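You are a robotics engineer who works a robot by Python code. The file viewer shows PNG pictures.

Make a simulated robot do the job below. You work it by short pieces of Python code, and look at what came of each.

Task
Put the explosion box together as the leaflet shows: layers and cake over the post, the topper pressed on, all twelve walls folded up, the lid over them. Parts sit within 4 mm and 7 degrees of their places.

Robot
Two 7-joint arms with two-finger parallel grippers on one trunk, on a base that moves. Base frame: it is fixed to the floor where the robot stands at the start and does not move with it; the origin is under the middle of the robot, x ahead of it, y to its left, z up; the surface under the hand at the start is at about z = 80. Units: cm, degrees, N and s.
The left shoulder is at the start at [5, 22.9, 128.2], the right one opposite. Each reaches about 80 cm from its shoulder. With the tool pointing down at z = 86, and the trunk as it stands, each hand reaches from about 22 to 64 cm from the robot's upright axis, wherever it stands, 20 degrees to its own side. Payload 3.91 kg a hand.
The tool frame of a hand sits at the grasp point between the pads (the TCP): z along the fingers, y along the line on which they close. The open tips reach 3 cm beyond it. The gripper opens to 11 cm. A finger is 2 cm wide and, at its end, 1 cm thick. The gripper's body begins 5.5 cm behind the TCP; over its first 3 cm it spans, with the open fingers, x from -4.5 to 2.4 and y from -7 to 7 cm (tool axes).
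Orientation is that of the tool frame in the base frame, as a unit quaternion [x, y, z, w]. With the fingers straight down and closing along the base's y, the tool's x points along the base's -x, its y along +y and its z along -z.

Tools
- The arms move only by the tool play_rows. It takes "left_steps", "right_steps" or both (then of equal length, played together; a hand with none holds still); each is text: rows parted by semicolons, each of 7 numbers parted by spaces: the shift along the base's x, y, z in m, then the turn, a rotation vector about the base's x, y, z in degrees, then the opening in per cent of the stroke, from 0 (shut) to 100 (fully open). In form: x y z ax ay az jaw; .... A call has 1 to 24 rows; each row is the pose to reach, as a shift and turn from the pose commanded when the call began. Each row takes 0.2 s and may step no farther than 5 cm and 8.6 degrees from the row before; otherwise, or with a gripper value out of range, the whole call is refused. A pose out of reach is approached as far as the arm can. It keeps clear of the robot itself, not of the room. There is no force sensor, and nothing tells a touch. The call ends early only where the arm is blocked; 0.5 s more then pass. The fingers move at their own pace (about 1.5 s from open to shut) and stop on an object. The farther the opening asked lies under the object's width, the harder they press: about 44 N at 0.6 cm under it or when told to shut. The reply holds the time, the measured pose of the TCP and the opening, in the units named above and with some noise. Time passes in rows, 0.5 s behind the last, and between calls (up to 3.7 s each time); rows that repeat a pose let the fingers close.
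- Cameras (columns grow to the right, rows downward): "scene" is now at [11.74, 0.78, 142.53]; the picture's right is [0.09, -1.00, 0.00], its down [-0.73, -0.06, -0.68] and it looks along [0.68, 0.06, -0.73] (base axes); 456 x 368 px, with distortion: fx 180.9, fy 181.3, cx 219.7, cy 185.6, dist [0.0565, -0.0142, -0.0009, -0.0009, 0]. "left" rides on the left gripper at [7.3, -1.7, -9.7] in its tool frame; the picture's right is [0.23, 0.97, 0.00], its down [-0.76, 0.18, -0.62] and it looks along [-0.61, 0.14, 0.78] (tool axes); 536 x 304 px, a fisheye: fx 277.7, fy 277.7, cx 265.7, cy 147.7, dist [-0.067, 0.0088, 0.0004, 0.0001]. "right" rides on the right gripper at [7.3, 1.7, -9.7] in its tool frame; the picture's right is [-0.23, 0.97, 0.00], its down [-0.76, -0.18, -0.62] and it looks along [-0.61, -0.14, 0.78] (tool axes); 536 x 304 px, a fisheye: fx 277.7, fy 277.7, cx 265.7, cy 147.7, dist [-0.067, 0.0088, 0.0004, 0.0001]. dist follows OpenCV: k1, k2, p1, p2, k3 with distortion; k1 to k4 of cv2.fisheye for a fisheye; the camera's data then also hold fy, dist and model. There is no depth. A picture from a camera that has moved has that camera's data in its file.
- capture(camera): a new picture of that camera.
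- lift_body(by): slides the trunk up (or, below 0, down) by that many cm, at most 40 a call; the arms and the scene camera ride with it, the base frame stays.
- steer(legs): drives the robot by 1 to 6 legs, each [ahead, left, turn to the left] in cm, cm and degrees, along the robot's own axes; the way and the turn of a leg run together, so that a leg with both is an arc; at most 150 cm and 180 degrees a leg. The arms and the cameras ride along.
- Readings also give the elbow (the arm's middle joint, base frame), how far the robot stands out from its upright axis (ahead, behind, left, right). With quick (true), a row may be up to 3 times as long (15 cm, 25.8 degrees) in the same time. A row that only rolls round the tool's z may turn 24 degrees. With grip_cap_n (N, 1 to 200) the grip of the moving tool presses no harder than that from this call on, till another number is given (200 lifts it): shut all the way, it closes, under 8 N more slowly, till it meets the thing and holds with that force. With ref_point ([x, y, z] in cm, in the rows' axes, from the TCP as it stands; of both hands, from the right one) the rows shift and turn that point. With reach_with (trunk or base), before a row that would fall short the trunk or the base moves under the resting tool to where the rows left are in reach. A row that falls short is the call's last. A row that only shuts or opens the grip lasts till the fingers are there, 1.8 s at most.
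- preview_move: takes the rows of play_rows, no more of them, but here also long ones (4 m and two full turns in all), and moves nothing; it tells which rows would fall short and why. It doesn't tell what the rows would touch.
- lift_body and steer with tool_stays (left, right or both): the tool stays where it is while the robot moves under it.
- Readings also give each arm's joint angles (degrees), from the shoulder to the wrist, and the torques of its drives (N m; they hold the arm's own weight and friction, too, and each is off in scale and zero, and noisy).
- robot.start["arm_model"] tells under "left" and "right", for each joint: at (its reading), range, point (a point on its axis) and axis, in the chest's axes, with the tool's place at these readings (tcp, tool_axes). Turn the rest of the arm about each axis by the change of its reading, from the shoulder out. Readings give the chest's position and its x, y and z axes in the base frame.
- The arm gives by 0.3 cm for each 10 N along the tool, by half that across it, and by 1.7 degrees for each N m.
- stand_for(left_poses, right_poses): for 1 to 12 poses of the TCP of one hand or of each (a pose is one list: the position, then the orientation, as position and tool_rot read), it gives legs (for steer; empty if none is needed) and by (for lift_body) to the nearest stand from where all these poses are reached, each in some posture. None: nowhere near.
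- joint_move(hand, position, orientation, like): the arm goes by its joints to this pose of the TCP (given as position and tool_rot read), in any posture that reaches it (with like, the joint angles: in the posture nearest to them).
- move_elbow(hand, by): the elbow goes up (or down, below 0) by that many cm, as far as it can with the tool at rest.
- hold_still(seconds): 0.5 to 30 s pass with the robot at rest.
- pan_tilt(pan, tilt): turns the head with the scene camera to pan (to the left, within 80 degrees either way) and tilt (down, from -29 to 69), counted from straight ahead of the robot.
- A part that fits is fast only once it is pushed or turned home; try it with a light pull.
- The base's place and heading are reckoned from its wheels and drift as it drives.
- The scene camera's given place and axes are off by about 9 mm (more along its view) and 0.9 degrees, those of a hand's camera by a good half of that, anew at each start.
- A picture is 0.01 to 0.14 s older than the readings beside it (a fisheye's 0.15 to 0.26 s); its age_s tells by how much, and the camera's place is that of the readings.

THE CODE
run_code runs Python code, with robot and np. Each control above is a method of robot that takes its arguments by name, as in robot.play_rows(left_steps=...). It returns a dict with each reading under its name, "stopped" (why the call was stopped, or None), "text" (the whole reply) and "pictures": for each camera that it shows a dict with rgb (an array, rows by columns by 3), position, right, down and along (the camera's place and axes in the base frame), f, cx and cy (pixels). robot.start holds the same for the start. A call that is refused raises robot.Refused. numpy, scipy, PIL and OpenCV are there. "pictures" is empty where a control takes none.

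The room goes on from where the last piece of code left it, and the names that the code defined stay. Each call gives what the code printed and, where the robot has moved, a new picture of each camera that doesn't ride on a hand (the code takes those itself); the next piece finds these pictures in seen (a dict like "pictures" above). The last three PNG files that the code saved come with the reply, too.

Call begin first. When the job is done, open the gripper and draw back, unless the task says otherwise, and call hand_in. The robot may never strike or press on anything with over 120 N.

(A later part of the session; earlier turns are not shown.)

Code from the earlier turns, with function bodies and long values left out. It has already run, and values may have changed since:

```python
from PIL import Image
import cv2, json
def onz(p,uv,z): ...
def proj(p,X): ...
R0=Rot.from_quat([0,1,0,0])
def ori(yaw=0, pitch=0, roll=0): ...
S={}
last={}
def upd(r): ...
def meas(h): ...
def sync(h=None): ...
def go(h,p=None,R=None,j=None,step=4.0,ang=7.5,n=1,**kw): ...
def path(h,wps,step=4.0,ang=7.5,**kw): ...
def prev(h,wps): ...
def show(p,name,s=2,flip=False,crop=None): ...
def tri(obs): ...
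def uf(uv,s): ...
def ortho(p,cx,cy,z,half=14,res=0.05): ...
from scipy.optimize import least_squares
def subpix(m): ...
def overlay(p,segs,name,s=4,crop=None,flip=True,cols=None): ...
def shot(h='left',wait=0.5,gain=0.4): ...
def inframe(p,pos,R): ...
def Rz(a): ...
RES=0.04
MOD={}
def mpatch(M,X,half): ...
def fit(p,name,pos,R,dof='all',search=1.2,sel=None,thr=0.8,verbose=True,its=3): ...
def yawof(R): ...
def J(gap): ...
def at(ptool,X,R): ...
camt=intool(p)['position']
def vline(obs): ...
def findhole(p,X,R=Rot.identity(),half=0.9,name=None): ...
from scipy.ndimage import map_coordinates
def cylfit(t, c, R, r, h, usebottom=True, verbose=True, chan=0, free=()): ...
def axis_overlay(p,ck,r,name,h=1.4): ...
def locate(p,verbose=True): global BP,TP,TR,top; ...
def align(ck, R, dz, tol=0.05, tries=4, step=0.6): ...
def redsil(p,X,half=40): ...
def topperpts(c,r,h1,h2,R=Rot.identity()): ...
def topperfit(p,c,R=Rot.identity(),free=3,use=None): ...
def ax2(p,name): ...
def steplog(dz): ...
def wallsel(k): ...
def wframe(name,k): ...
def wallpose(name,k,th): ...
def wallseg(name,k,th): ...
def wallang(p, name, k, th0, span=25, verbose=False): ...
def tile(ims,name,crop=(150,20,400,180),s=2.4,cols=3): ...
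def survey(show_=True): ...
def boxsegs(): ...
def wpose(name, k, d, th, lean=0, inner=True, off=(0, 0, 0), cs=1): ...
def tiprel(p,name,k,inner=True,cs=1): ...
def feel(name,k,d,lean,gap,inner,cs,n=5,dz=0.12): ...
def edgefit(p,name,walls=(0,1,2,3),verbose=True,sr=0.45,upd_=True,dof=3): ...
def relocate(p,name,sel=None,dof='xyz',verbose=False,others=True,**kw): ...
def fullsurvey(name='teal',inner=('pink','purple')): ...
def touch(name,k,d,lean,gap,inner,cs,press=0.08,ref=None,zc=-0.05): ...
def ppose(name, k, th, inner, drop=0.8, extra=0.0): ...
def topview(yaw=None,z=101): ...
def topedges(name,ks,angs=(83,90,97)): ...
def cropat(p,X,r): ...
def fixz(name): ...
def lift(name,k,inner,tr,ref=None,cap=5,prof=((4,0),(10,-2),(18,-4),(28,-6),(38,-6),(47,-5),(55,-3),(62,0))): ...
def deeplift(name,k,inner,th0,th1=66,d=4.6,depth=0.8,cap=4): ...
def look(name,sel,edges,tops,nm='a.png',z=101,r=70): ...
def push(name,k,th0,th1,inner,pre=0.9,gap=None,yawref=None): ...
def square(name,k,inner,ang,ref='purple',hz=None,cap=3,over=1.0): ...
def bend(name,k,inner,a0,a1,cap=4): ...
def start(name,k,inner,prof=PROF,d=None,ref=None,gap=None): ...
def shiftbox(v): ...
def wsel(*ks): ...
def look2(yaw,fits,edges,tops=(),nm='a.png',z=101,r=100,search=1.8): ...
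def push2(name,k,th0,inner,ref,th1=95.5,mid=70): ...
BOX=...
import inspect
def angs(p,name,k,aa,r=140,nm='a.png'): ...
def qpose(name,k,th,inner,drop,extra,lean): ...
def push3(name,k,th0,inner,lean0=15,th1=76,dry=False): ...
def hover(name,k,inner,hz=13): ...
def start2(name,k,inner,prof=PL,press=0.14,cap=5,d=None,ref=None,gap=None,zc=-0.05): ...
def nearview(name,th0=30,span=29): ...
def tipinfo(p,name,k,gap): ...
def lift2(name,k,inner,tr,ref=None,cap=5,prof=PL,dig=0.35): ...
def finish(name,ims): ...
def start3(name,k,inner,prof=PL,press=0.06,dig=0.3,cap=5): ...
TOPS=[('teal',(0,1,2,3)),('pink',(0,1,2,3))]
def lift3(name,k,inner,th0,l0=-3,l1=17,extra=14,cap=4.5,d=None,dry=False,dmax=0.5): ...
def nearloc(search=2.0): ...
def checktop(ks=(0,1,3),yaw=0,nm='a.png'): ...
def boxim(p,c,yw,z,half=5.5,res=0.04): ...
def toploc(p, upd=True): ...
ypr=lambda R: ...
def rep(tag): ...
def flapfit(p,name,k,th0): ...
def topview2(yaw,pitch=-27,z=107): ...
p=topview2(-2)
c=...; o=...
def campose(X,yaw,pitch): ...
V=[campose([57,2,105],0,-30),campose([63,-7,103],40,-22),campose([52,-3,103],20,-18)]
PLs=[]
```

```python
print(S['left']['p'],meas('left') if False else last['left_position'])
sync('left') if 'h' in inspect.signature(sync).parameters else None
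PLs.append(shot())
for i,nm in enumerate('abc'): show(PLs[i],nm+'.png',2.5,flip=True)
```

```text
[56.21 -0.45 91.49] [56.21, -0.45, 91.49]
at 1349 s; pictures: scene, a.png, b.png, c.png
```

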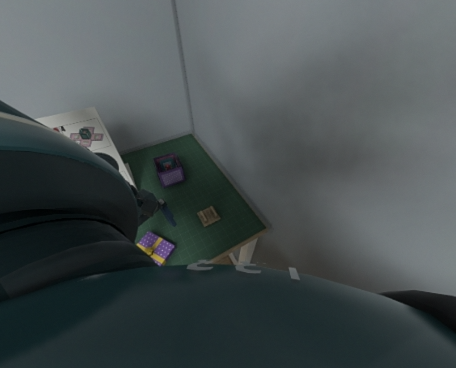

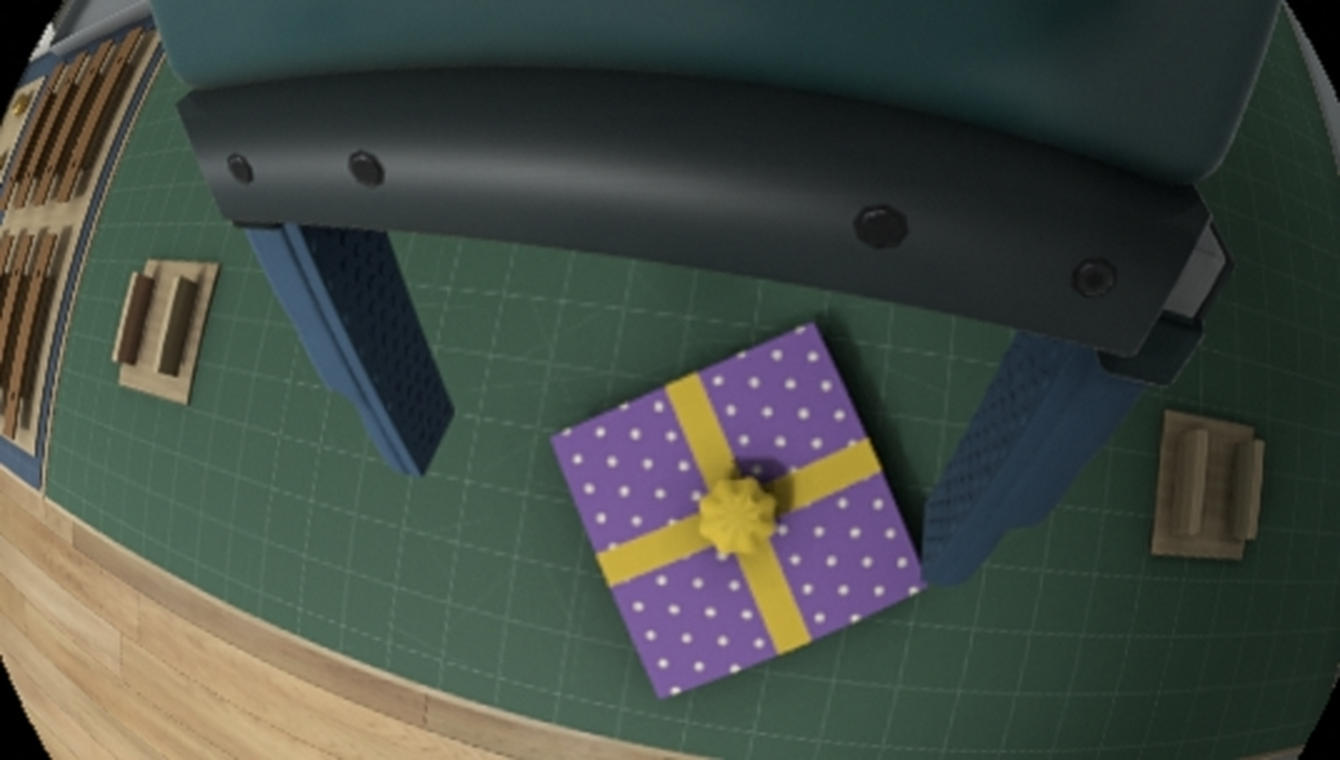

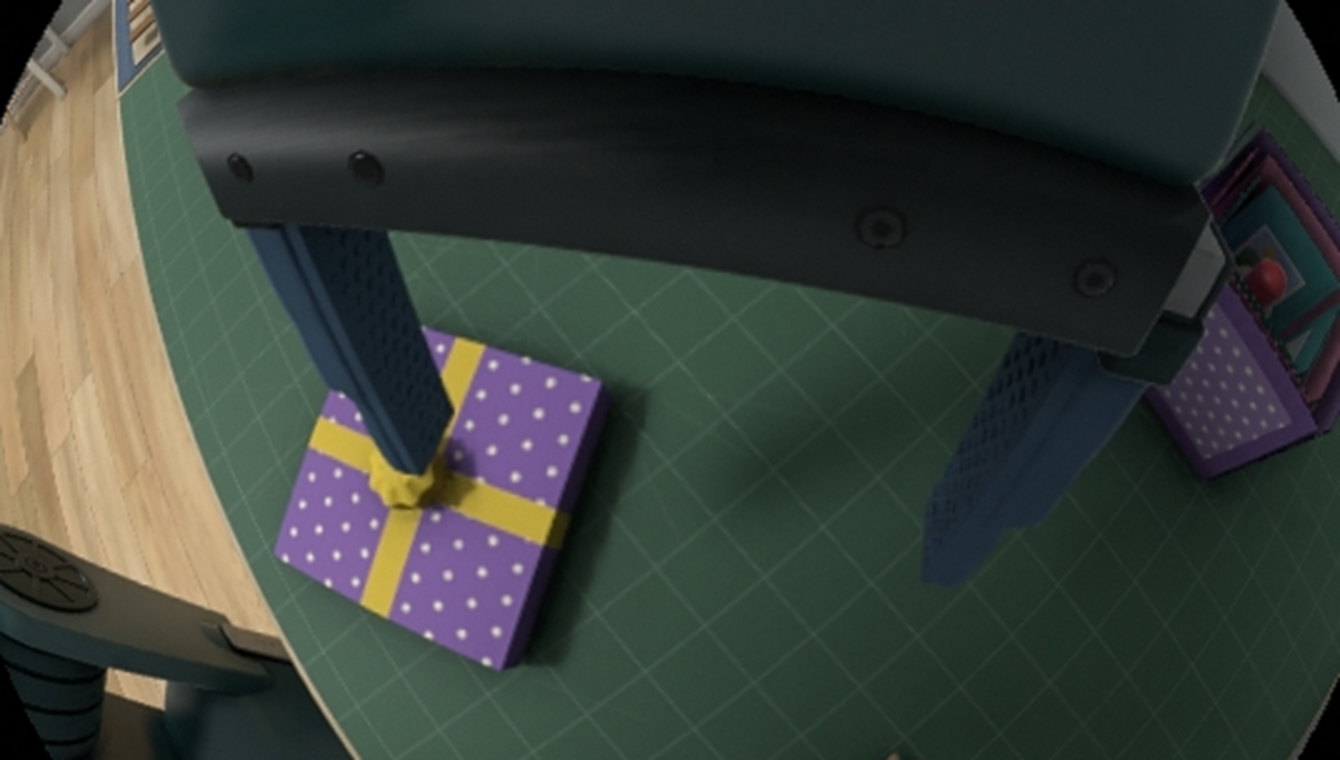

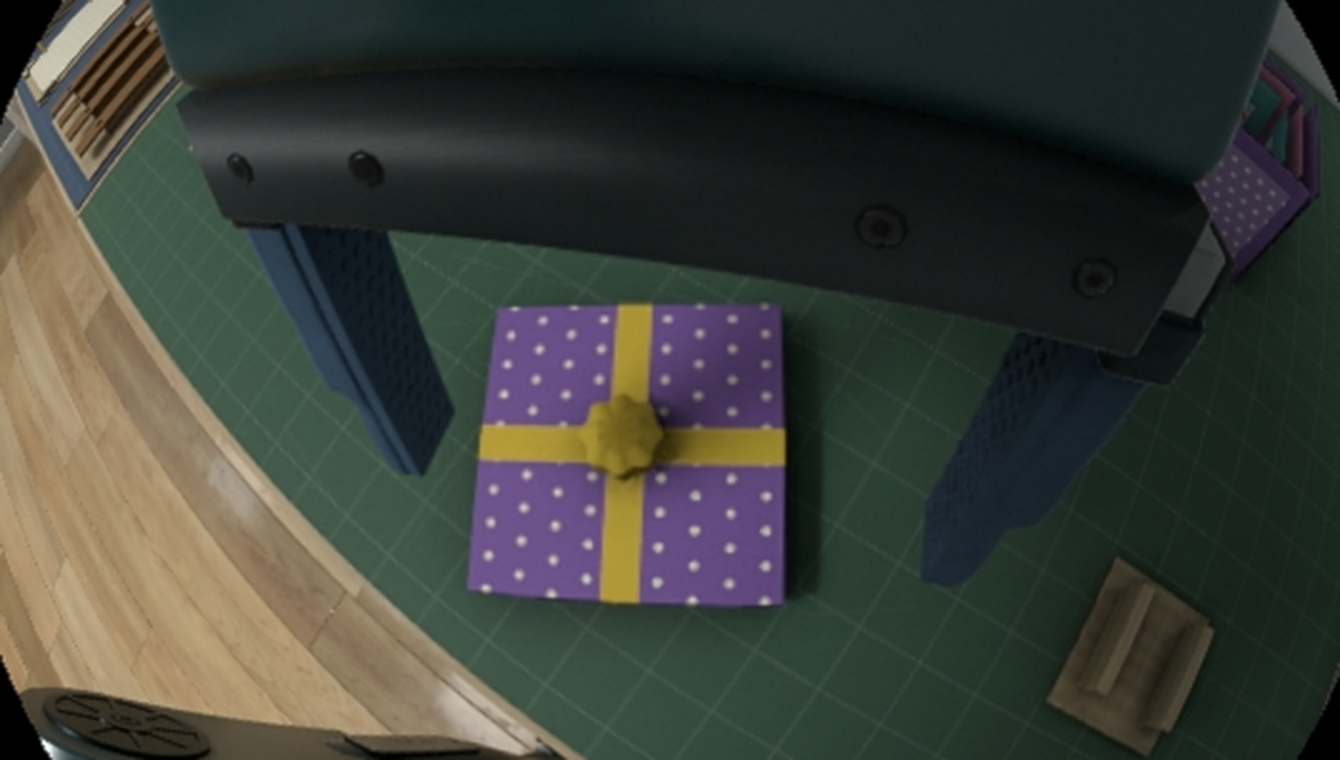

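```python
s=2.5
C={'A':[(0,(813,322)),(1,(601,379)),(2,(781,305))],'B':[(0,(551,438)),(2,(497,308))],'C':[(0,(661,698)),(1,(275,552)),(2,(468,589))],'D':[(0,(925,586)),(1,(502,669)),(2,(783,604))]}
LC={}
for k,v in C.items():
    X,r=tri([(PLs[i],uf(u,s)) for i,u in v]); LC[k]=X; print(k,X,r)
for a,b in ('AB','BC','CD','DA'): d=LC[b]-LC[a]; print(a,b,np.linalg.norm(d[:2]).round(2),np.degrees(np.arctan2(d[1],d[0])).round(1))
print('bow',tri([(PLs[0],uf((737,517),s)),(PLs[2],uf((621,436),s))]))
print('bottom',onz(PLs[1],uf((609,400),s),80.0),onz(PLs[1],uf((520,661),s),80.0))
ims=[Image.fromarray(ortho(q,56.7,2.5,82.2,8,0.025)) for q in PLs]
I=Image.new('RGB',(1920,640)); [I.paste(m,(640*i,0)) for i,m in enumerate(ims)]; I.save('a.png')
```

```text
A [63.54  1.18 81.79] [0.06, 0.07, 0.04]
B [57.85  9.33 82.1 ] [0.0, 0.0]
C [49.66  3.89 81.71] [0.07, 0.07, 0.01]
D [55.22 -4.41 81.52] [0.08, 0.03, 0.07]
A B 9.94 124.9
B C 9.84 -146.4
C D 9.99 -56.1
D A 10.02 33.9
bow (array([56.52,  2.51, 83.  ]), [0.04, 0.04])
bottom [[63.42  1.11 80.  ]] [[55.44 -4.35 80.  ]]
at 1349 s; pictures: a.png
```

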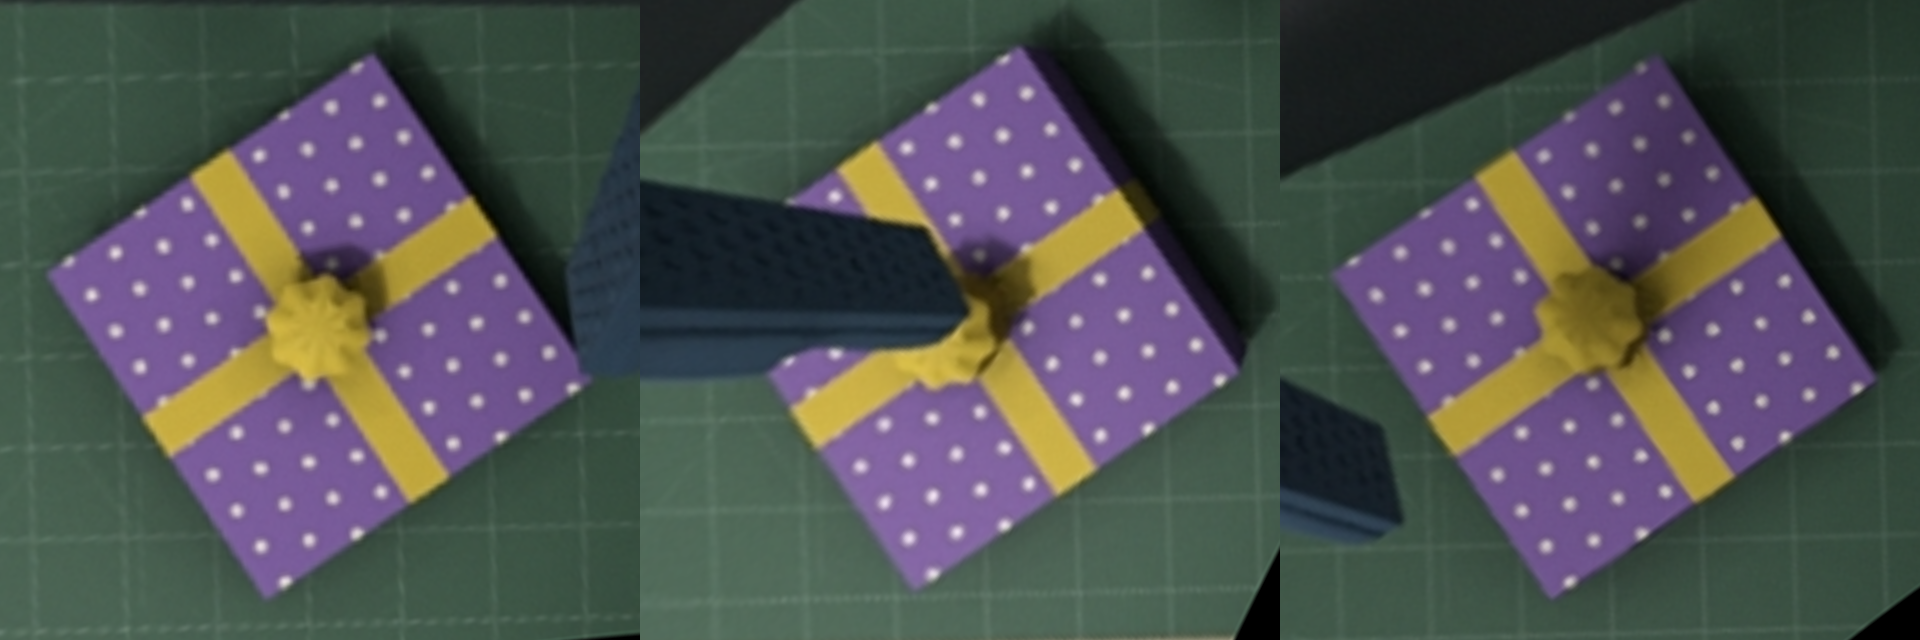

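```python
go('left',[66,-3,94],ori(10,-18),100,verbose=False)
r=robot.lift_body(by=7); upd(r); print(r['text'][:900]); sync()
Lc=np.mean([LC[k] for k in 'ABCD'],0); print(Lc)
Rg=ori(34.2,0)
prev('left',[([Lc[0],Lc[1],89],Rg),([Lc[0],Lc[1],83.3],Rg),([Lc[0]+2,Lc[1],88],Rg),([66,-3,95],ori(15,0)),([84.4,-12.2,95],ori(-2.5,0)),([84.4,-12.2,89.5],ori(-2.5,0))])
```

```text
time_s: 1351.5
left_position: [66.16, -3.12, 100.43]
left_tool_rot: [-0.087, 0.984, -0.012, -0.154]
left_finger_gap: 10.96
left_joint angles: [13.7, 112.6, -51.0, 125.8, -67.6, 49.3, -100.0]
left_joint torques: [4.78, 8.85, 5.14, 0.33, 0.4, 0.35, -0.03]
left_elbow: [68.24, 20.12, 138.33]
right_position: [-2.52, -20.02, 57.82]
right_tool_rot: [0.517, 0.856, 0.001, -0.002]
right_finger_gap: 0.01
right_joint angles: [-33.2, -1.0, 13.1, 72.1, 9.8, -40.1, -18.9]
right_joint torques: [-3.89, 0.99, 1.45, 3.14, -0.04, -0.18, 0.05]
right_elbow: [-4.36, -2.42, 101.3]
right hand out of reach, approached as far as the arm can: row 1
trunk travel left (down, up): [-50.3, 0.0]
robot x, y, heading: [20.18, -1.17, -62.0]
stands out: [30.9, 29.5, 58.5, 34.6]
chest position: [20.26, -0.96, 128.15]
chest axes: [[0.4672, -0.8842, 0.0001], [0.8842, 0.4672, 0.0], [0.0, 0.0001, 1.0]]
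head pan, tilt: [35.0, 49.
[56.57  2.5  81.78]
every row is in reach
at 1351 s; pictures: scene
```

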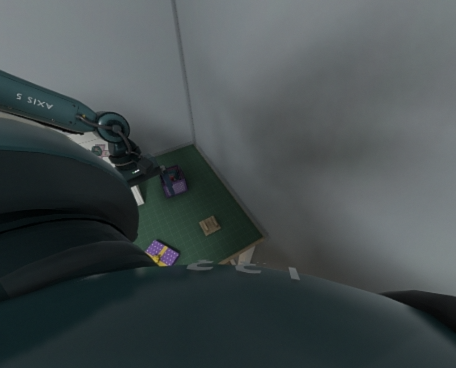

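```python
def rimfit(p,ks=(0,1,2,3),z=7.82,verbose=True):
    a=p['rgb'].astype(np.float32)+4; L_=np.log(a); g=cv2.GaussianBlur(L_[...,1]-0.5*(L_[...,0]+L_[...,2]),(0,0),0.6)   # larger on the mat
    c,yw=BOX['purple']; out={}
    for k in ks:
        R=Rz(yw+90*k); ys=np.linspace(-3.5,3.5,29); s=np.arange(3.9,5.2,0.01)
        Q=np.array([[c+R.apply([r,y,z]) for r in s] for y in ys]); uv=proj(p,Q.reshape(-1,3))
        pr=map_coordinates(g,[uv[:,1],uv[:,0]],order=3,mode='nearest').reshape(len(ys),-1)
        lo=pr[:,:25].mean(1); hi=pr[:,-25:].mean(1); ok=(hi-lo)>0.2
        r=s[np.gradient(pr,axis=1).argmax(1)]
        if ok.sum()<8: print(k,'unseen'); continue
        so=least_squares(lambda x:(x[0]+x[1]*ys-r)[ok],[4.5,0],loss='cauchy',f_scale=0.04); out[k]=so.x
        if verbose: print(k,'r',so.x[0].round(3),'dyaw',(-np.degrees(so.x[1])).round(2),'n',ok.sum(),'res',np.median(np.abs(so.fun)).round(3))
    if len(out)==4:
        cc=c+Rz(yw).apply([(out[0][0]-out[2][0])/2,(out[1][0]-out[3][0])/2,0]); print('rim centre',cc,'size',round(out[0][0]+out[2][0],2),round(out[1][0]+out[3][0],2),'yaw',round(yw-np.degrees(np.mean([out[k][1] for k in out])),2))
        return cc
go('left',[74,-9,98],ori(-2.5,-15),verbose=False)
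p=topview2(-2.5); rimfit(p); pT=p
Rp=ori(-2.5,0); c=BOX['purple'][0]
go('left',[c[0],c[1],96],Rp,100,verbose=False); go('left',n=3,verbose=False); pH1=shot(); rimfit(pH1,(0,1,3))
go('left',[c[0],c[1],92.2],Rp,100,step=1.5,verbose=False); go('left',n=3,verbose=False); pH2=shot(); print(pH2['est'][0],ypr(pH2['est'][1])); rimfit(pH2,(0,1,3))
segs=[wallseg('purple',k,90) for k in range(4)]
overlay(pH1,segs,'a.png',2.5); overlay(pH2,segs,'b.png',2.5)
```

```text
0 r 4.299 dyaw 0.56 n 29 res 0.029
1 r 4.563 dyaw -0.15 n 29 res 0.004
2 r 4.523 dyaw -0.04 n 29 res 0.019
3 r 4.523 dyaw -0.32 n 29 res 0.017
rim centre [ 84.22 -12.26  80.13] size 8.82 9.09 yaw -2.47
0 r 4.221 dyaw 0.4 n 29 res 0.013
1 r 4.461 dyaw -0.21 n 27 res 0.009
3 r 4.584 dyaw -0.08 n 25 res 0.01
[ 84.33 -12.28  92.27] [-2.47  0.2  -0.11]
0 r 4.247 dyaw 0.39 n 29 res 0.009
1 r 4.457 dyaw -0.05 n 28 res 0.01
3 r 4.577 dyaw 0.03 n 24 res 0.013
at 1360 s; pictures: scene, a.png, b.png
```

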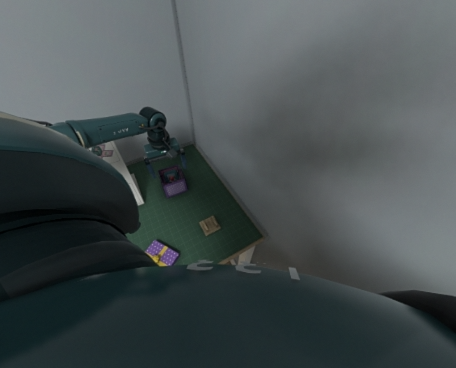

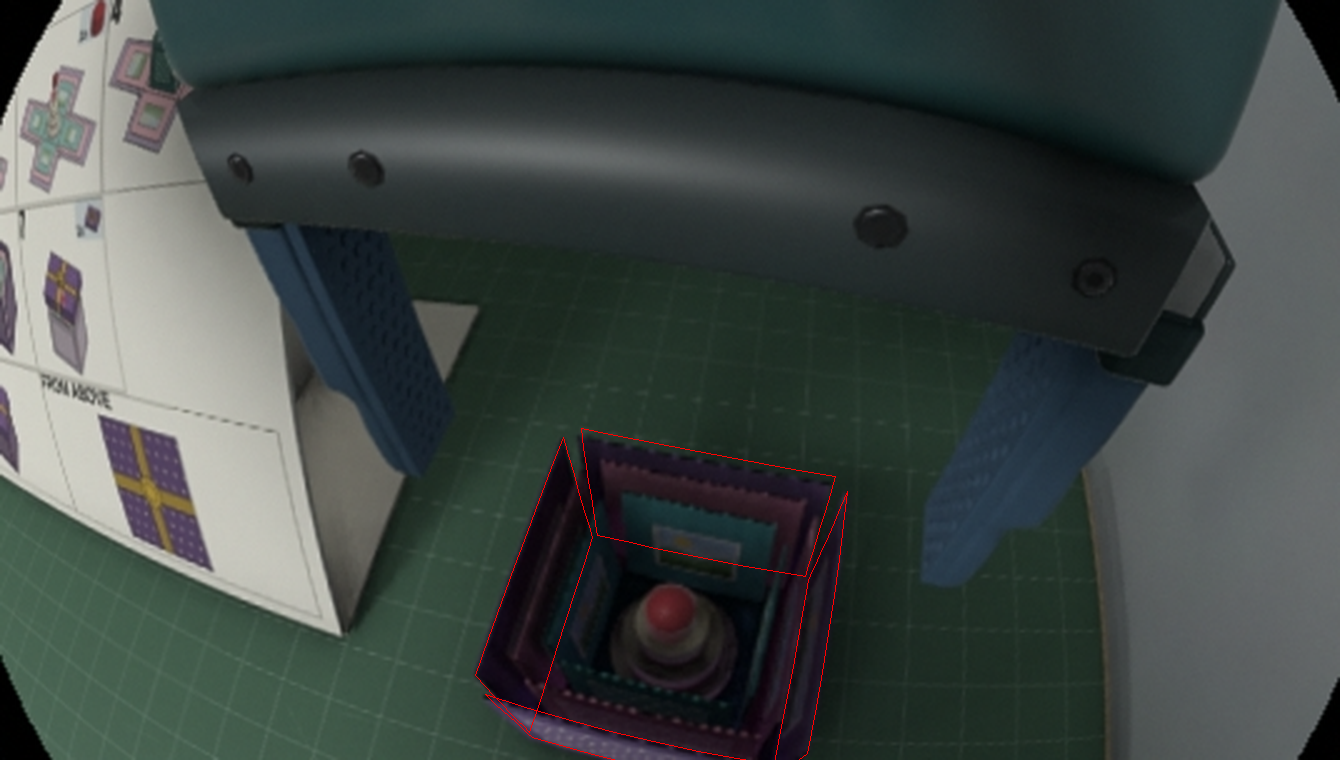

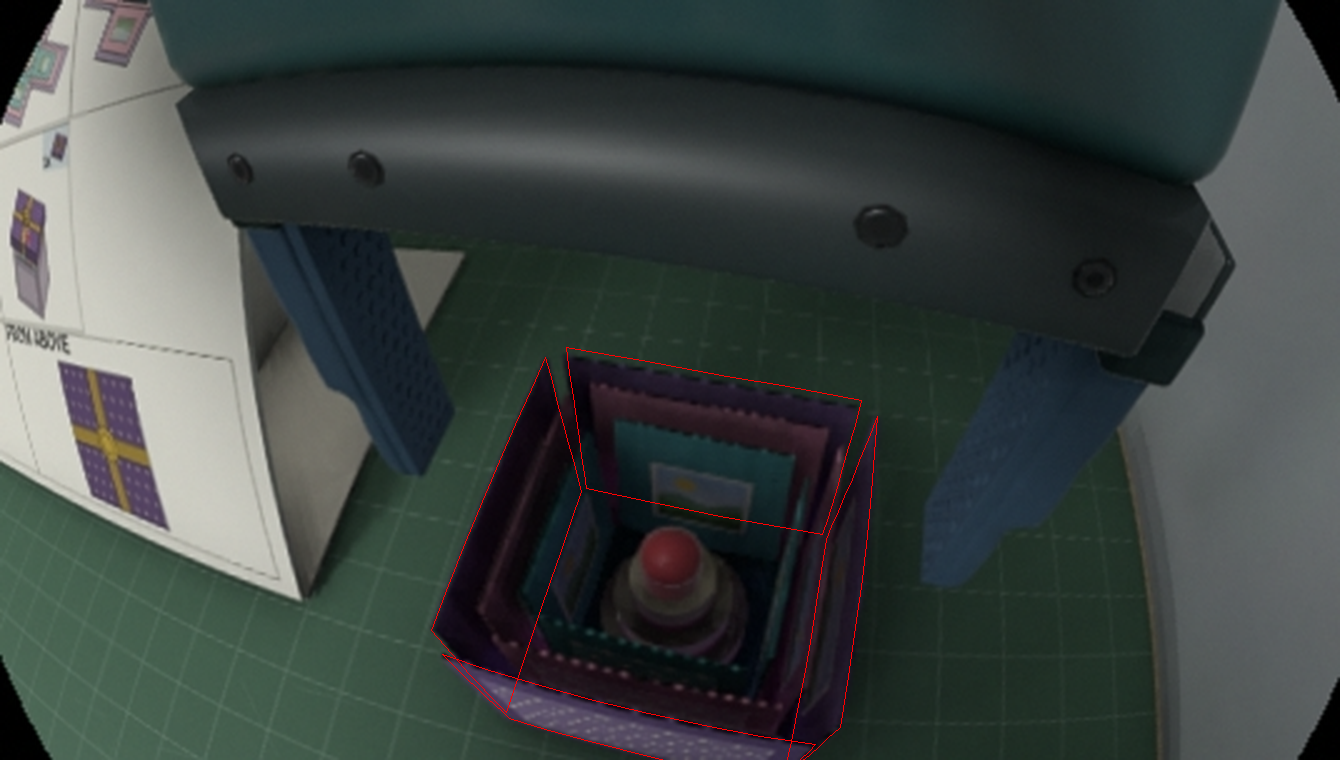

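```python
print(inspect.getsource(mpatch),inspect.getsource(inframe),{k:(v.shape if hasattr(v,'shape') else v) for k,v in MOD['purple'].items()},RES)
path('left',[([c[0],c[1],96],Rp,100),([70,-5,95],ori(12,0),None),([60,1,91],ori(30,0),None),([Lc[0],Lc[1],88],Rg,None)],step=3,verbose=False); go('left',n=3,verbose=False)
pG=shot(); print(pG['est'][0],ypr(pG['est'][1]),last['left_joint angles'])
def lidseg(c,yw,half=4.96,h=1.7):
    R=Rz(yw); sq=np.array([[1,1],[1,-1],[-1,-1],[-1,1],[1,1]])*half
    return [c+R.apply(np.c_[sq,np.zeros(5)]),c+R.apply(np.c_[sq,-h*np.ones(5)])]
overlay(pG,lidseg(np.r_[Lc[:2],81.75],34.2),'a.png',2.5)
```

```text
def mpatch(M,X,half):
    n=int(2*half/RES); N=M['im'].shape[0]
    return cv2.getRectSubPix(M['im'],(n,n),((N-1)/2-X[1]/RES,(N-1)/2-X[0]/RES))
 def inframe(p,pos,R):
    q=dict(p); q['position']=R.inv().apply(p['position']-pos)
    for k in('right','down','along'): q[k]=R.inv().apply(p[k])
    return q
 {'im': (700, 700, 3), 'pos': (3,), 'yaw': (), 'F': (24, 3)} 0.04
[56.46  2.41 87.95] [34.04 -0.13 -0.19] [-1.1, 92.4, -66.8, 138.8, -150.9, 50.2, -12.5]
at 1364 s; pictures: scene, a.png
```

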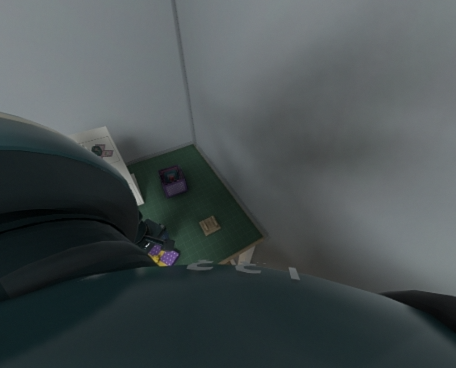

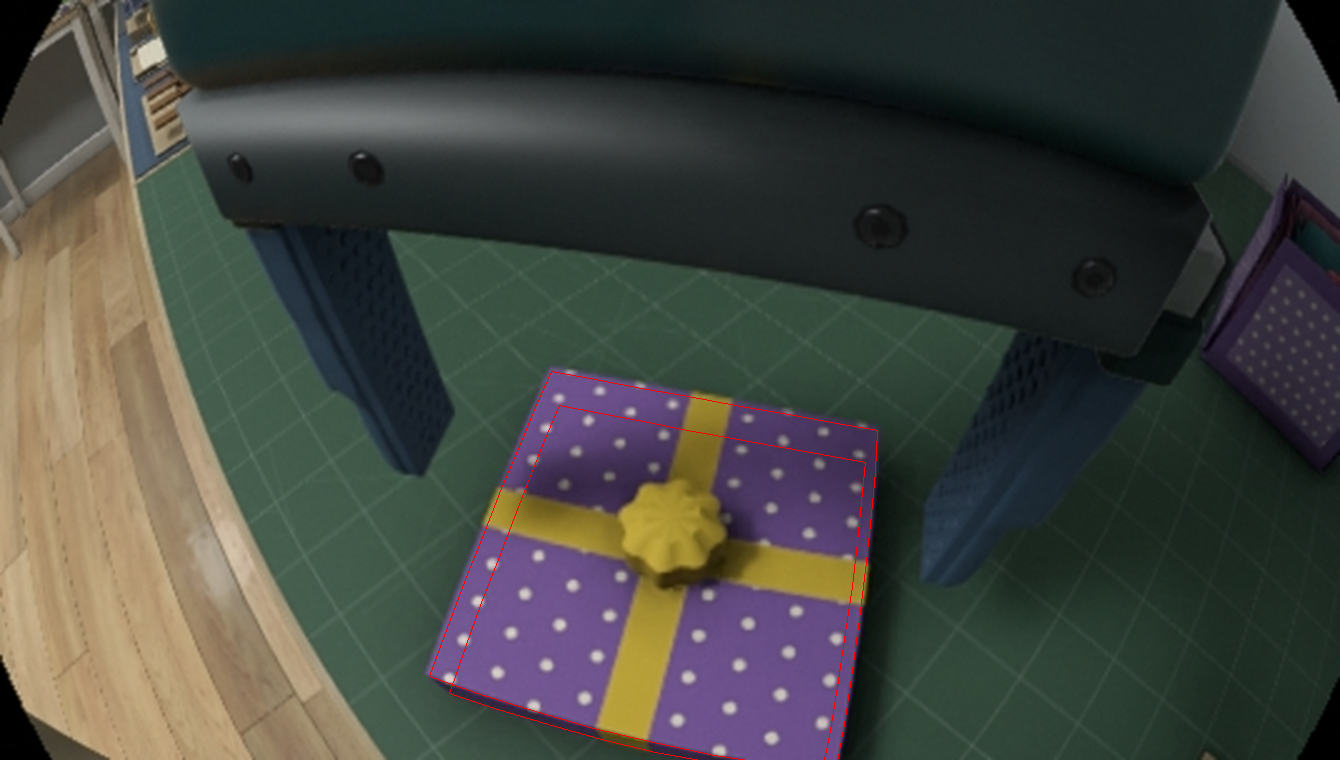

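```python
lp=np.r_[Lc[:2],81.75]; ly=34.2
for it in range(3):
    im=ortho(inframe(PLs[0],lp,Rz(ly)),0,0,0,14,RES).astype(float); Y=np.clip(((im[...,1]-im[...,2])+20)/100,0,1)
    g=-(np.arange(700)-349.5)*RES
    def cen(axis,lo,hi):
        m=(g>lo)&(g<hi); w=np.abs(g)<1.0
        prof=(Y[m][:,w].mean(0) if axis==0 else Y[w][:,m].mean(1)); prof=np.clip((prof-prof.min())/(prof.max()-prof.min())-0.3,0,0.4); return (prof*g[w]).sum()/prof.sum()
    ya,yb=cen(0,2.5,4.5),cen(0,-4.5,-2.5); xa,xb=cen(1,2.5,4.5),cen(1,-4.5,-2.5)
    lp=lp+Rz(ly).apply([(xa+xb)/2,(ya+yb)/2,0]); ly+=np.degrees(((ya-yb)-(xa-xb))/14)
print(lp,ly)
im=ortho(inframe(PLs[0],lp,Rz(ly)),0,0,0,14,RES); W=(im.min(2)>150).astype(np.uint8); n,lab,st,ce=cv2.connectedComponentsWithStats(W)
F=np.array([[(349.5-y)*RES,(349.5-x)*RES,0] for (x,y),s_ in zip(ce[1:],st[1:]) if s_[4]>25]); F=F[(np.abs(F[:,:2]).max(1)<4.4)&(np.linalg.norm(F,axis=1)>2.3)]
MOD['lid']=dict(im=im,pos=lp,yaw=ly,F=F); print(len(F))
pu=(im[...,2].astype(int)-im[...,1])
for ax in (0,1):
    pr=(pu[:,390:440].mean(1) if ax==0 else pu[390:440].mean(0)); i=np.where((pr>25)&(np.abs(g)<6))[0]; print('extent',g[i[0]],g[i[-1]])
f=fit(pG,'lid',lp,Rz(ly),'xyz',search=0.45)
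go('left',[f[0][0],f[0][1],85.3],ori(yawof(f[1]),0),step=1.2,verbose=False); go('left',n=2,verbose=False)
p=shot(); f=fit(p,'lid',f[0],f[1],'xyz',search=0.45); print(p['est'][0],ypr(p['est'][1]))
overlay(p,lidseg(f[0],yawof(f[1])),'a.png',2.5)
```

```text
[56.52  2.52 81.75] 33.96003760262552
41
extent 5.0200000000000005 -4.98
extent 5.0200000000000005 -5.0600000000000005
lid n 36 res 0.06 pos [56.61  2.56 81.79] ypr [34.04  0.    0.  ]
lid n 37 res 0.07 pos [56.62  2.52 81.79] ypr [33.97  0.    0.  ]
[56.54  2.57 85.27] [33.97 -0.17 -0.17]
at 1366 s; pictures: scene, a.png
```

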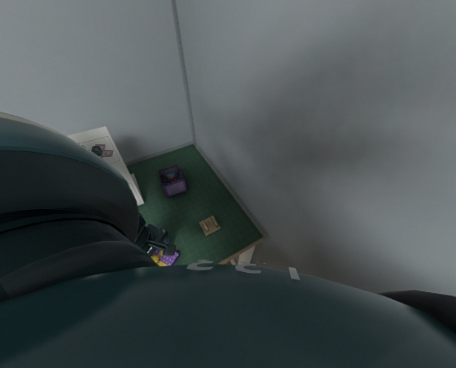

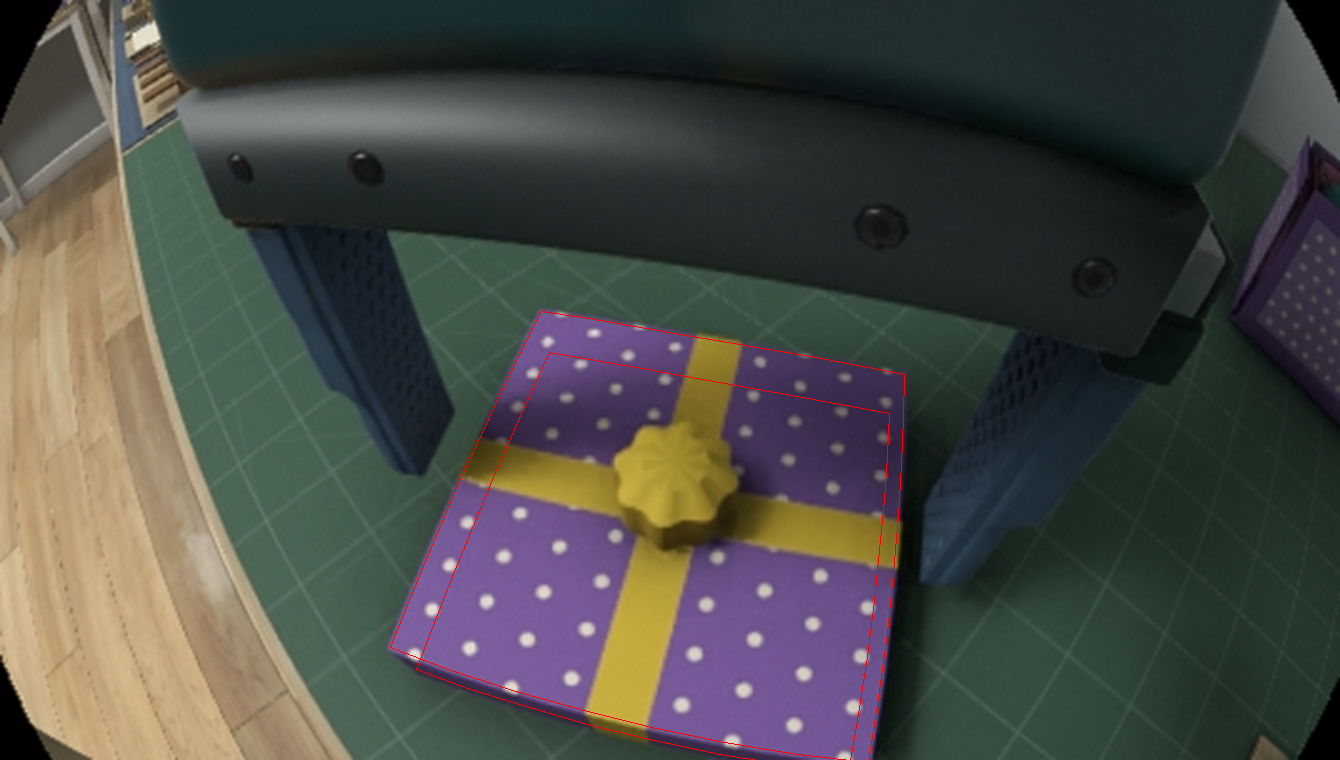

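```python
Rg=ori(yawof(f[1]),0)
go('left',[f[0][0]+0.03,f[0][1]-0.02,83.45],Rg,step=0.6,verbose=False); go('left',n=2,verbose=False)
p0=shot(); f=fit(p0,'lid',f[0],f[1],'xyz',search=0.45); print(p0['est'][0])
go('left',j=J(9.0),grip_cap_n=8,verbose=False); go('left',n=2,verbose=False); print('gap',last['left_finger_gap'])
p1=shot(gain=0); f=fit(p1,'lid',f[0],f[1],'all',search=0.45)
def inhand(p,f):
    pe,Re=p['est']; t=Re.inv().apply(f[0]-pe); Q=Re.inv()*f[1]; print('lid in tool',t,(R0*Q).as_euler('ZYX',degrees=True)); return t,Q
tL,QL=inhand(p1,f)
go('left',S['left']['p']+[0.6,0,3.5],step=1.0,verbose=False); go('left',n=2,verbose=False)
def lidnow(p):
    pe,Re=p['est']; f=fit(p,'lid',pe+Re.apply(tL),Re*QL,'all',search=0.45); return f,inhand(p,f)
p2=shot(); f,(tL,QL)=lidnow(p2); print('gap',last['left_finger_gap'])
overlay(p2,lidseg(f[0],yawof(f[1])),'a.png',2.5)
```

```text
lid n 36 res 0.09 pos [56.55  2.53 81.81] ypr [33.96  0.    0.  ]
[56.61  2.49 83.45]
gap 9.98
lid n 36 res 0.08 pos [56.56  2.51 81.81] ypr [33.91 -0.17 -0.03]
lid in tool [0.03 0.03 1.64] [-0.05 -0.2  -0.26]
lid n 36 res 0.09 pos [57.22  2.56 85.34] ypr [33.91 -0.16 -0.06]
lid in tool [0.03 0.03 1.64] [-0.06 -0.2  -0.26]
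gap 9.98
at 1373 s; pictures: scene, a.png
```

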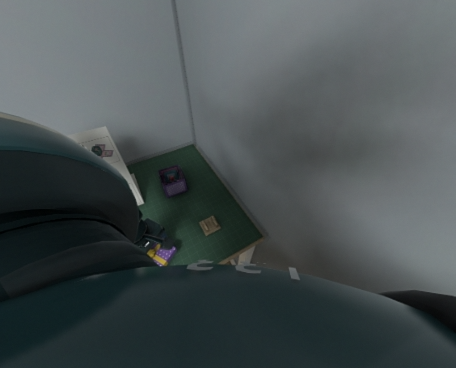

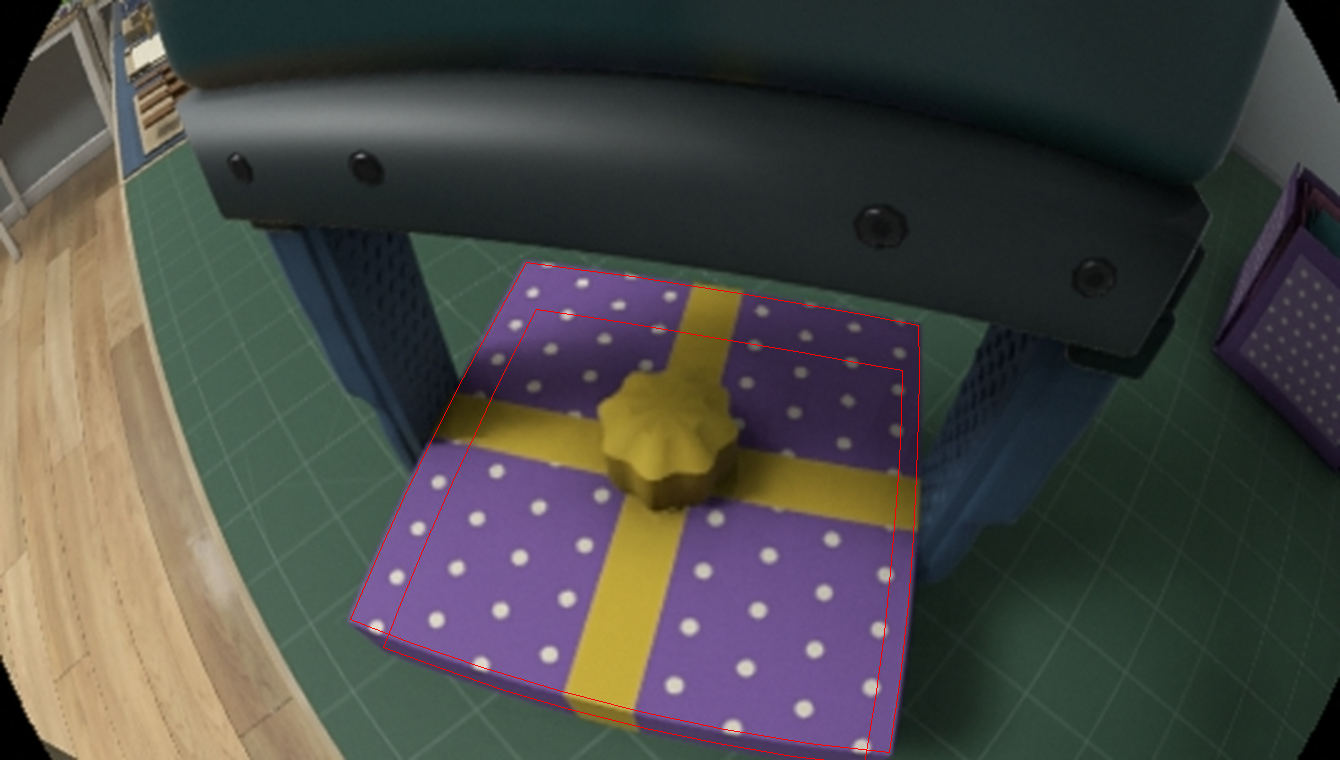

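```python
Rp=ori(-2.45,0); T=np.array([84.28,-12.33])-Rp.apply(tL)[:2]; print(T)
path('left',[([60,1,91],ori(30,0),None),([68,-4,96],ori(12,0),None),([78,-10,96],Rp,None),([T[0],T[1],95],Rp,None)],step=2,ang=4,verbose=False); go('left',n=3,verbose=False)
p=shot(); f,(tL,QL)=lidnow(p)
go('left',[T[0],T[1],92.2],Rp,step=0.8,verbose=False); go('left',n=3,verbose=False)
p=shot(); f,(tL,QL)=lidnow(p); print(p['est'][0],ypr(p['est'][1]))
def matshift(pa,pb,spots,half=2.2):
    out=[]
    for X in spots:
        A=ortho(pa,X[0],X[1],80,half,0.04).astype(np.float32).mean(2); B=ortho(pb,X[0],X[1],80,half+0.48,0.04).astype(np.float32).mean(2)
        hp=lambda g:cv2.GaussianBlur(g,(0,0),1.5)-cv2.GaussianBlur(g,(0,0),8)
        m=cv2.matchTemplate(hp(B),hp(A),cv2.TM_CCOEFF_NORMED); s=subpix(m)
        if s is None: continue
        cc=(m.shape[0]-1)/2; out.append([-(s[0]-cc)*0.04,-(s[1]-cc)*0.04,s[2]])
    return np.array(out)
SP=[(80,-0.5),(77,1),(78,4),(81,-24),(83,-25),(80,-27)]
print(matshift(pH2,p,SP))
overlay(p,[wallseg('purple',k,90) for k in range(4)]+[[np.r_[X,80]] for X in SP],'a.png',2.5)
```

```text
[ 84.31 -12.36]
lid n 38 res 0.07 pos [ 84.29 -12.42  93.41] ypr [-2.35 -0.18 -0.35]
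lid in tool [0.02 0.03 1.64] [-0.06 -0.14 -0.26]
lid n 37 res 0.08 pos [ 84.28 -12.31  90.56] ypr [-2.32 -0.2  -0.35]
lid in tool [0.02 0.03 1.64] [-0.06 -0.15 -0.27]
[ 84.3  -12.34  92.2 ] [-2.26 -0.05 -0.09]
[[-0.07  0.08  0.58]
 [-0.08 -0.02  0.94]
 [-0.08 -0.02  0.92]
 [ 0.04  0.01  0.98]
 [-0.02  0.03  0.41]
 [ 0.06 -0.01  0.98]]
at 1381 s; pictures: scene, a.png
```

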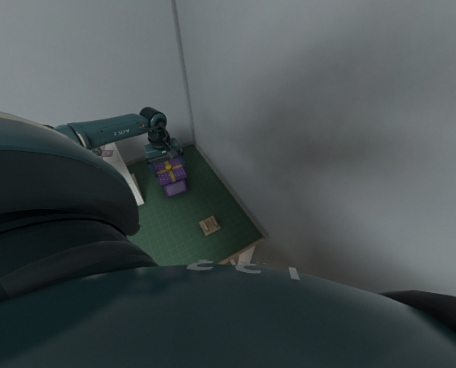

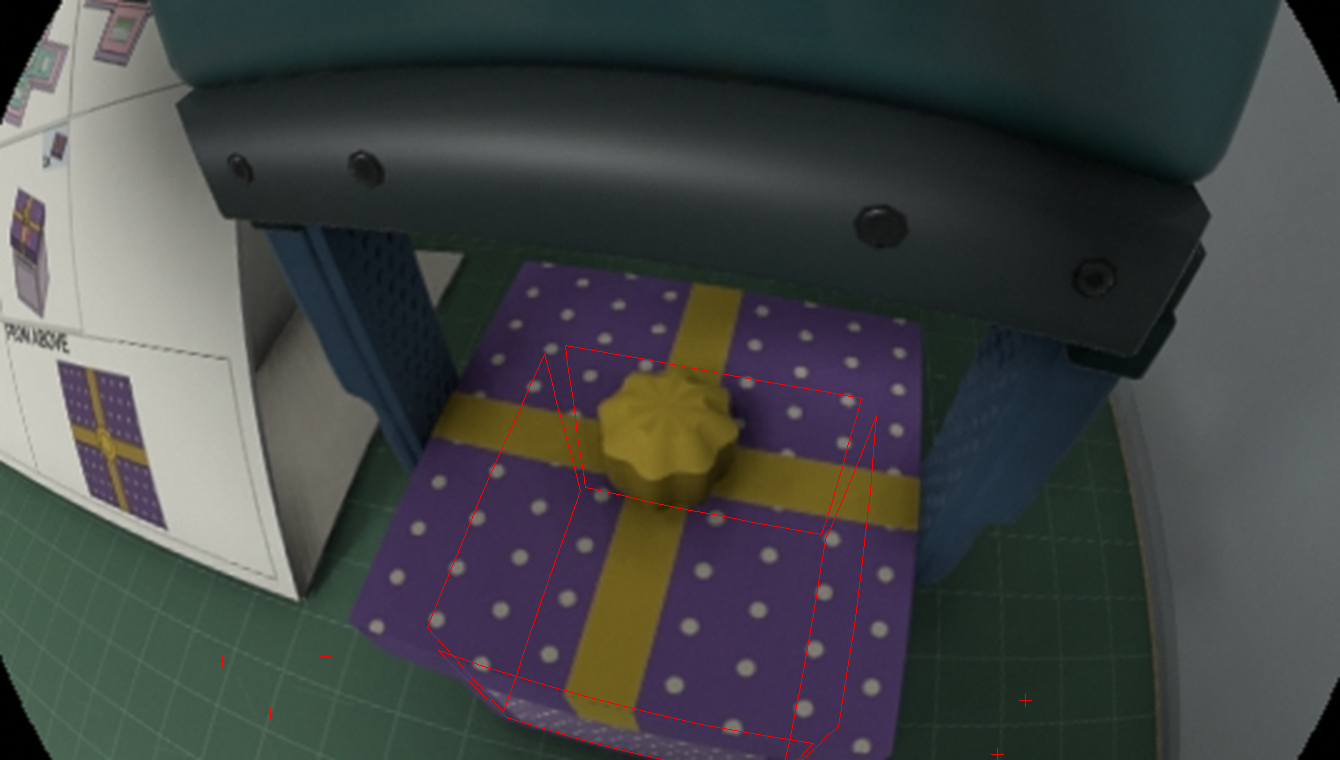

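```python
t0=np.array(last['left_joint torques'])
def down(z):
    global tL,QL
    go('left',[T[0],T[1],z],Rp,step=0.2,verbose=False); p=shot(gain=0); pe,Re=p['est']
    f=fit(p,'lid',pe+Re.apply(tL),Re*QL,'all',search=0.45,verbose=False); t=Re.inv().apply(f[0]-pe); e=(R0*Re.inv()*f[1]).as_euler('ZYX',degrees=True)
    dt=np.array(last['left_joint torques'])-t0
    print(z,'tcp',pe,'lid',f[0],'inhand',t,e,'dtq',dt[:6]); return p,(abs(t[2]-tL[2])>0.05 or np.abs(e[1:]-[-0.15,-0.27]).max()>0.8 or dt[0]<-1.0 or pe[2]-z>0.16)
for z in (91.6,91.3,91.05,90.7,90.3,90.05):
    p,hit=down(z)
    if hit: print('touch'); break
overlay(p,[wallseg('purple',2,90)],'a.png',2.5)
```

```text
91.6 tcp [ 84.35 -12.32  91.63] lid [ 84.33 -12.29  89.98] inhand [0.02 0.03 1.65] [-0.05 -0.16 -0.27] dtq [0.28 0.18 0.02 0.04 0.01 0.01]
91.3 tcp [ 84.35 -12.33  91.3 ] lid [ 84.33 -12.3   89.65] inhand [0.02 0.03 1.65] [-0.05 -0.16 -0.26] dtq [ 0.16 -0.13 -0.02  0.    0.02 -0.01]
91.05 tcp [ 84.29 -12.32  91.06] lid [ 84.27 -12.28  89.42] inhand [0.02 0.03 1.65] [-0.06 -0.15 -0.26] dtq [0.14 0.38 0.06 0.09 0.02 0.01]
90.7 tcp [ 84.26 -12.28  90.76] lid [ 84.24 -12.25  89.11] inhand [0.02 0.03 1.65] [-0.06 -0.14 -0.26] dtq [ 0.05 -0.04 -0.09  0.09  0.    0.  ]
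90.3 tcp [ 84.3  -12.29  90.3 ] lid [ 84.28 -12.26  88.65] inhand [0.02 0.03 1.65] [-0.06 -0.14 -0.25] dtq [ 0.12 -0.41 -0.03  0.14  0.    0.01]
90.05 tcp [ 84.41 -12.35  90.05] lid [ 84.39 -12.32  88.4 ] inhand [0.02 0.03 1.64] [-0.06 -0.15 -0.26] dtq [-0.02  0.13 -0.16  0.11  0.02 -0.02]
at 1389 s; pictures: scene, a.png
```

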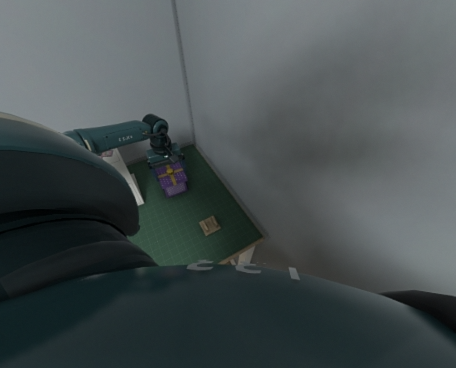

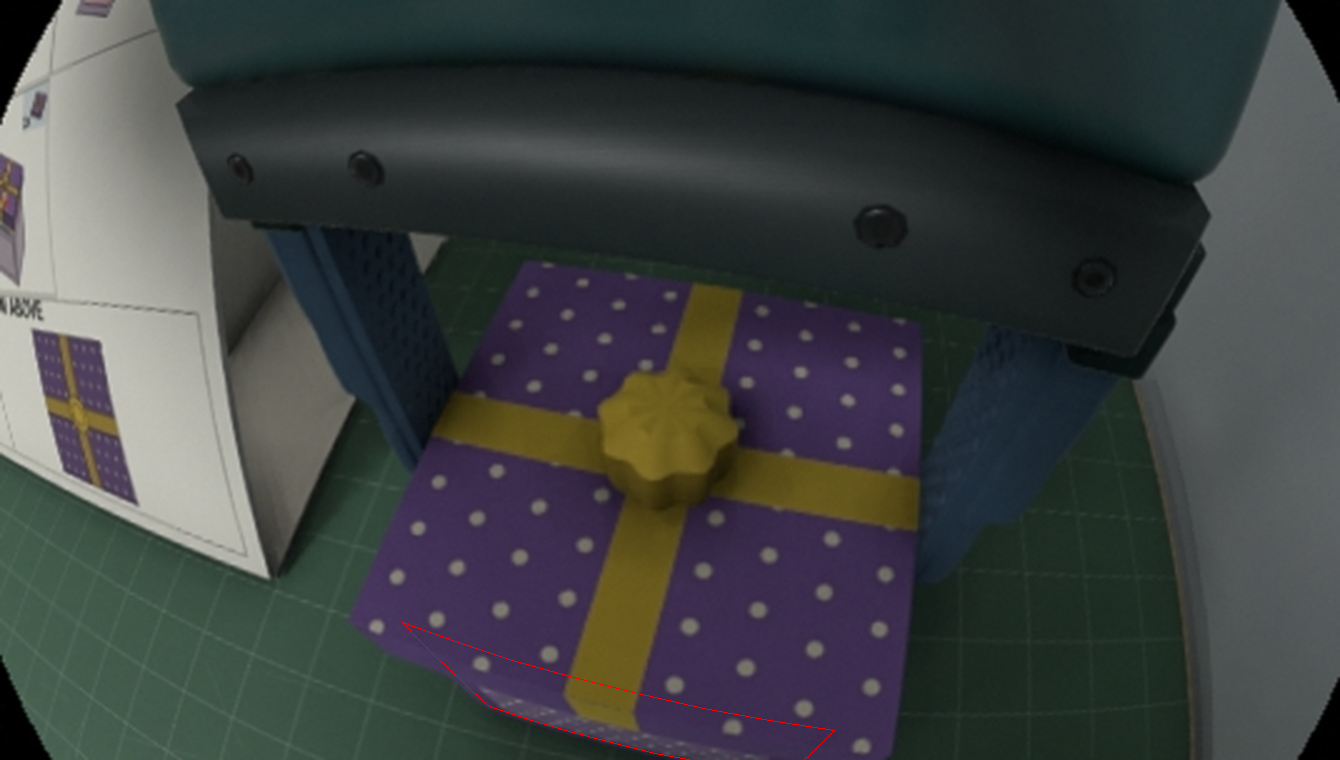

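```python
for z in (89.92,89.82,89.72,89.62,89.54):
    p,hit=down(z)
    dt=np.array(last['left_joint torques'])-t0
    if hit or dt[0]<-0.6: print('touch'); break
```

```text
89.92 tcp [ 84.46 -12.31  89.91] lid [ 84.44 -12.28  88.26] inhand [0.02 0.03 1.65] [-0.06 -0.15 -0.26] dtq [ 0.2  -0.51 -0.12  0.03  0.    0.01]
89.82 tcp [ 84.37 -12.26  89.84] lid [ 84.35 -12.23  88.19] inhand [0.02 0.03 1.64] [-0.06 -0.15 -0.25] dtq [ 0.17 -0.04 -0.25  0.05  0.01  0.01]
89.72 tcp [ 84.32 -12.28  89.74] lid [ 84.3  -12.25  88.1 ] inhand [0.02 0.03 1.64] [-0.06 -0.15 -0.25] dtq [-0.04 -0.4  -0.21  0.16  0.    0.  ]
89.62 tcp [ 84.34 -12.3   89.62] lid [ 84.32 -12.27  87.97] inhand [0.02 0.03 1.64] [-0.06 -0.14 -0.27] dtq [ 0.18 -0.1  -0.21 -0.09  0.02  0.  ]
89.54 tcp [ 84.26 -12.4   89.62] lid [ 84.24 -12.37  87.97] inhand [0.02 0.03 1.64] [-0.06 -0.14 -0.26] dtq [ 0.27 -0.33 -0.2  -0.01  0.01  0.  ]
at 1394 s; pictures: scene
```

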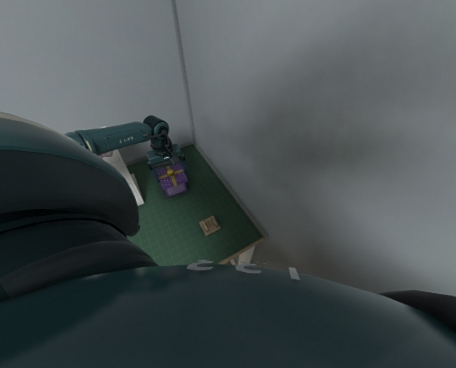

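```python
for z in (89.44,89.34,89.26):
    p,hit=down(z)
    dt=np.array(last['left_joint torques'])-t0
    if hit or dt[0]<-0.4 or dt[2]<-0.65: print('touch'); break
overlay(p,[wallseg('purple',2,90)],'a.png',2.5)
```

```text
89.44 tcp [ 84.34 -12.39  89.49] lid [ 84.32 -12.36  87.85] inhand [0.02 0.03 1.64] [-0.06 -0.14 -0.25] dtq [ 0.31 -0.57 -0.33  0.17  0.   -0.06]
89.34 tcp [ 84.32 -12.38  89.42] lid [ 84.3  -12.34  87.78] inhand [0.02 0.03 1.64] [-0.06 -0.12 -0.25] dtq [ 0.09 -1.31 -0.99 -0.07 -0.13 -0.05]
touch
at 1396 s; pictures: scene, a.png
```

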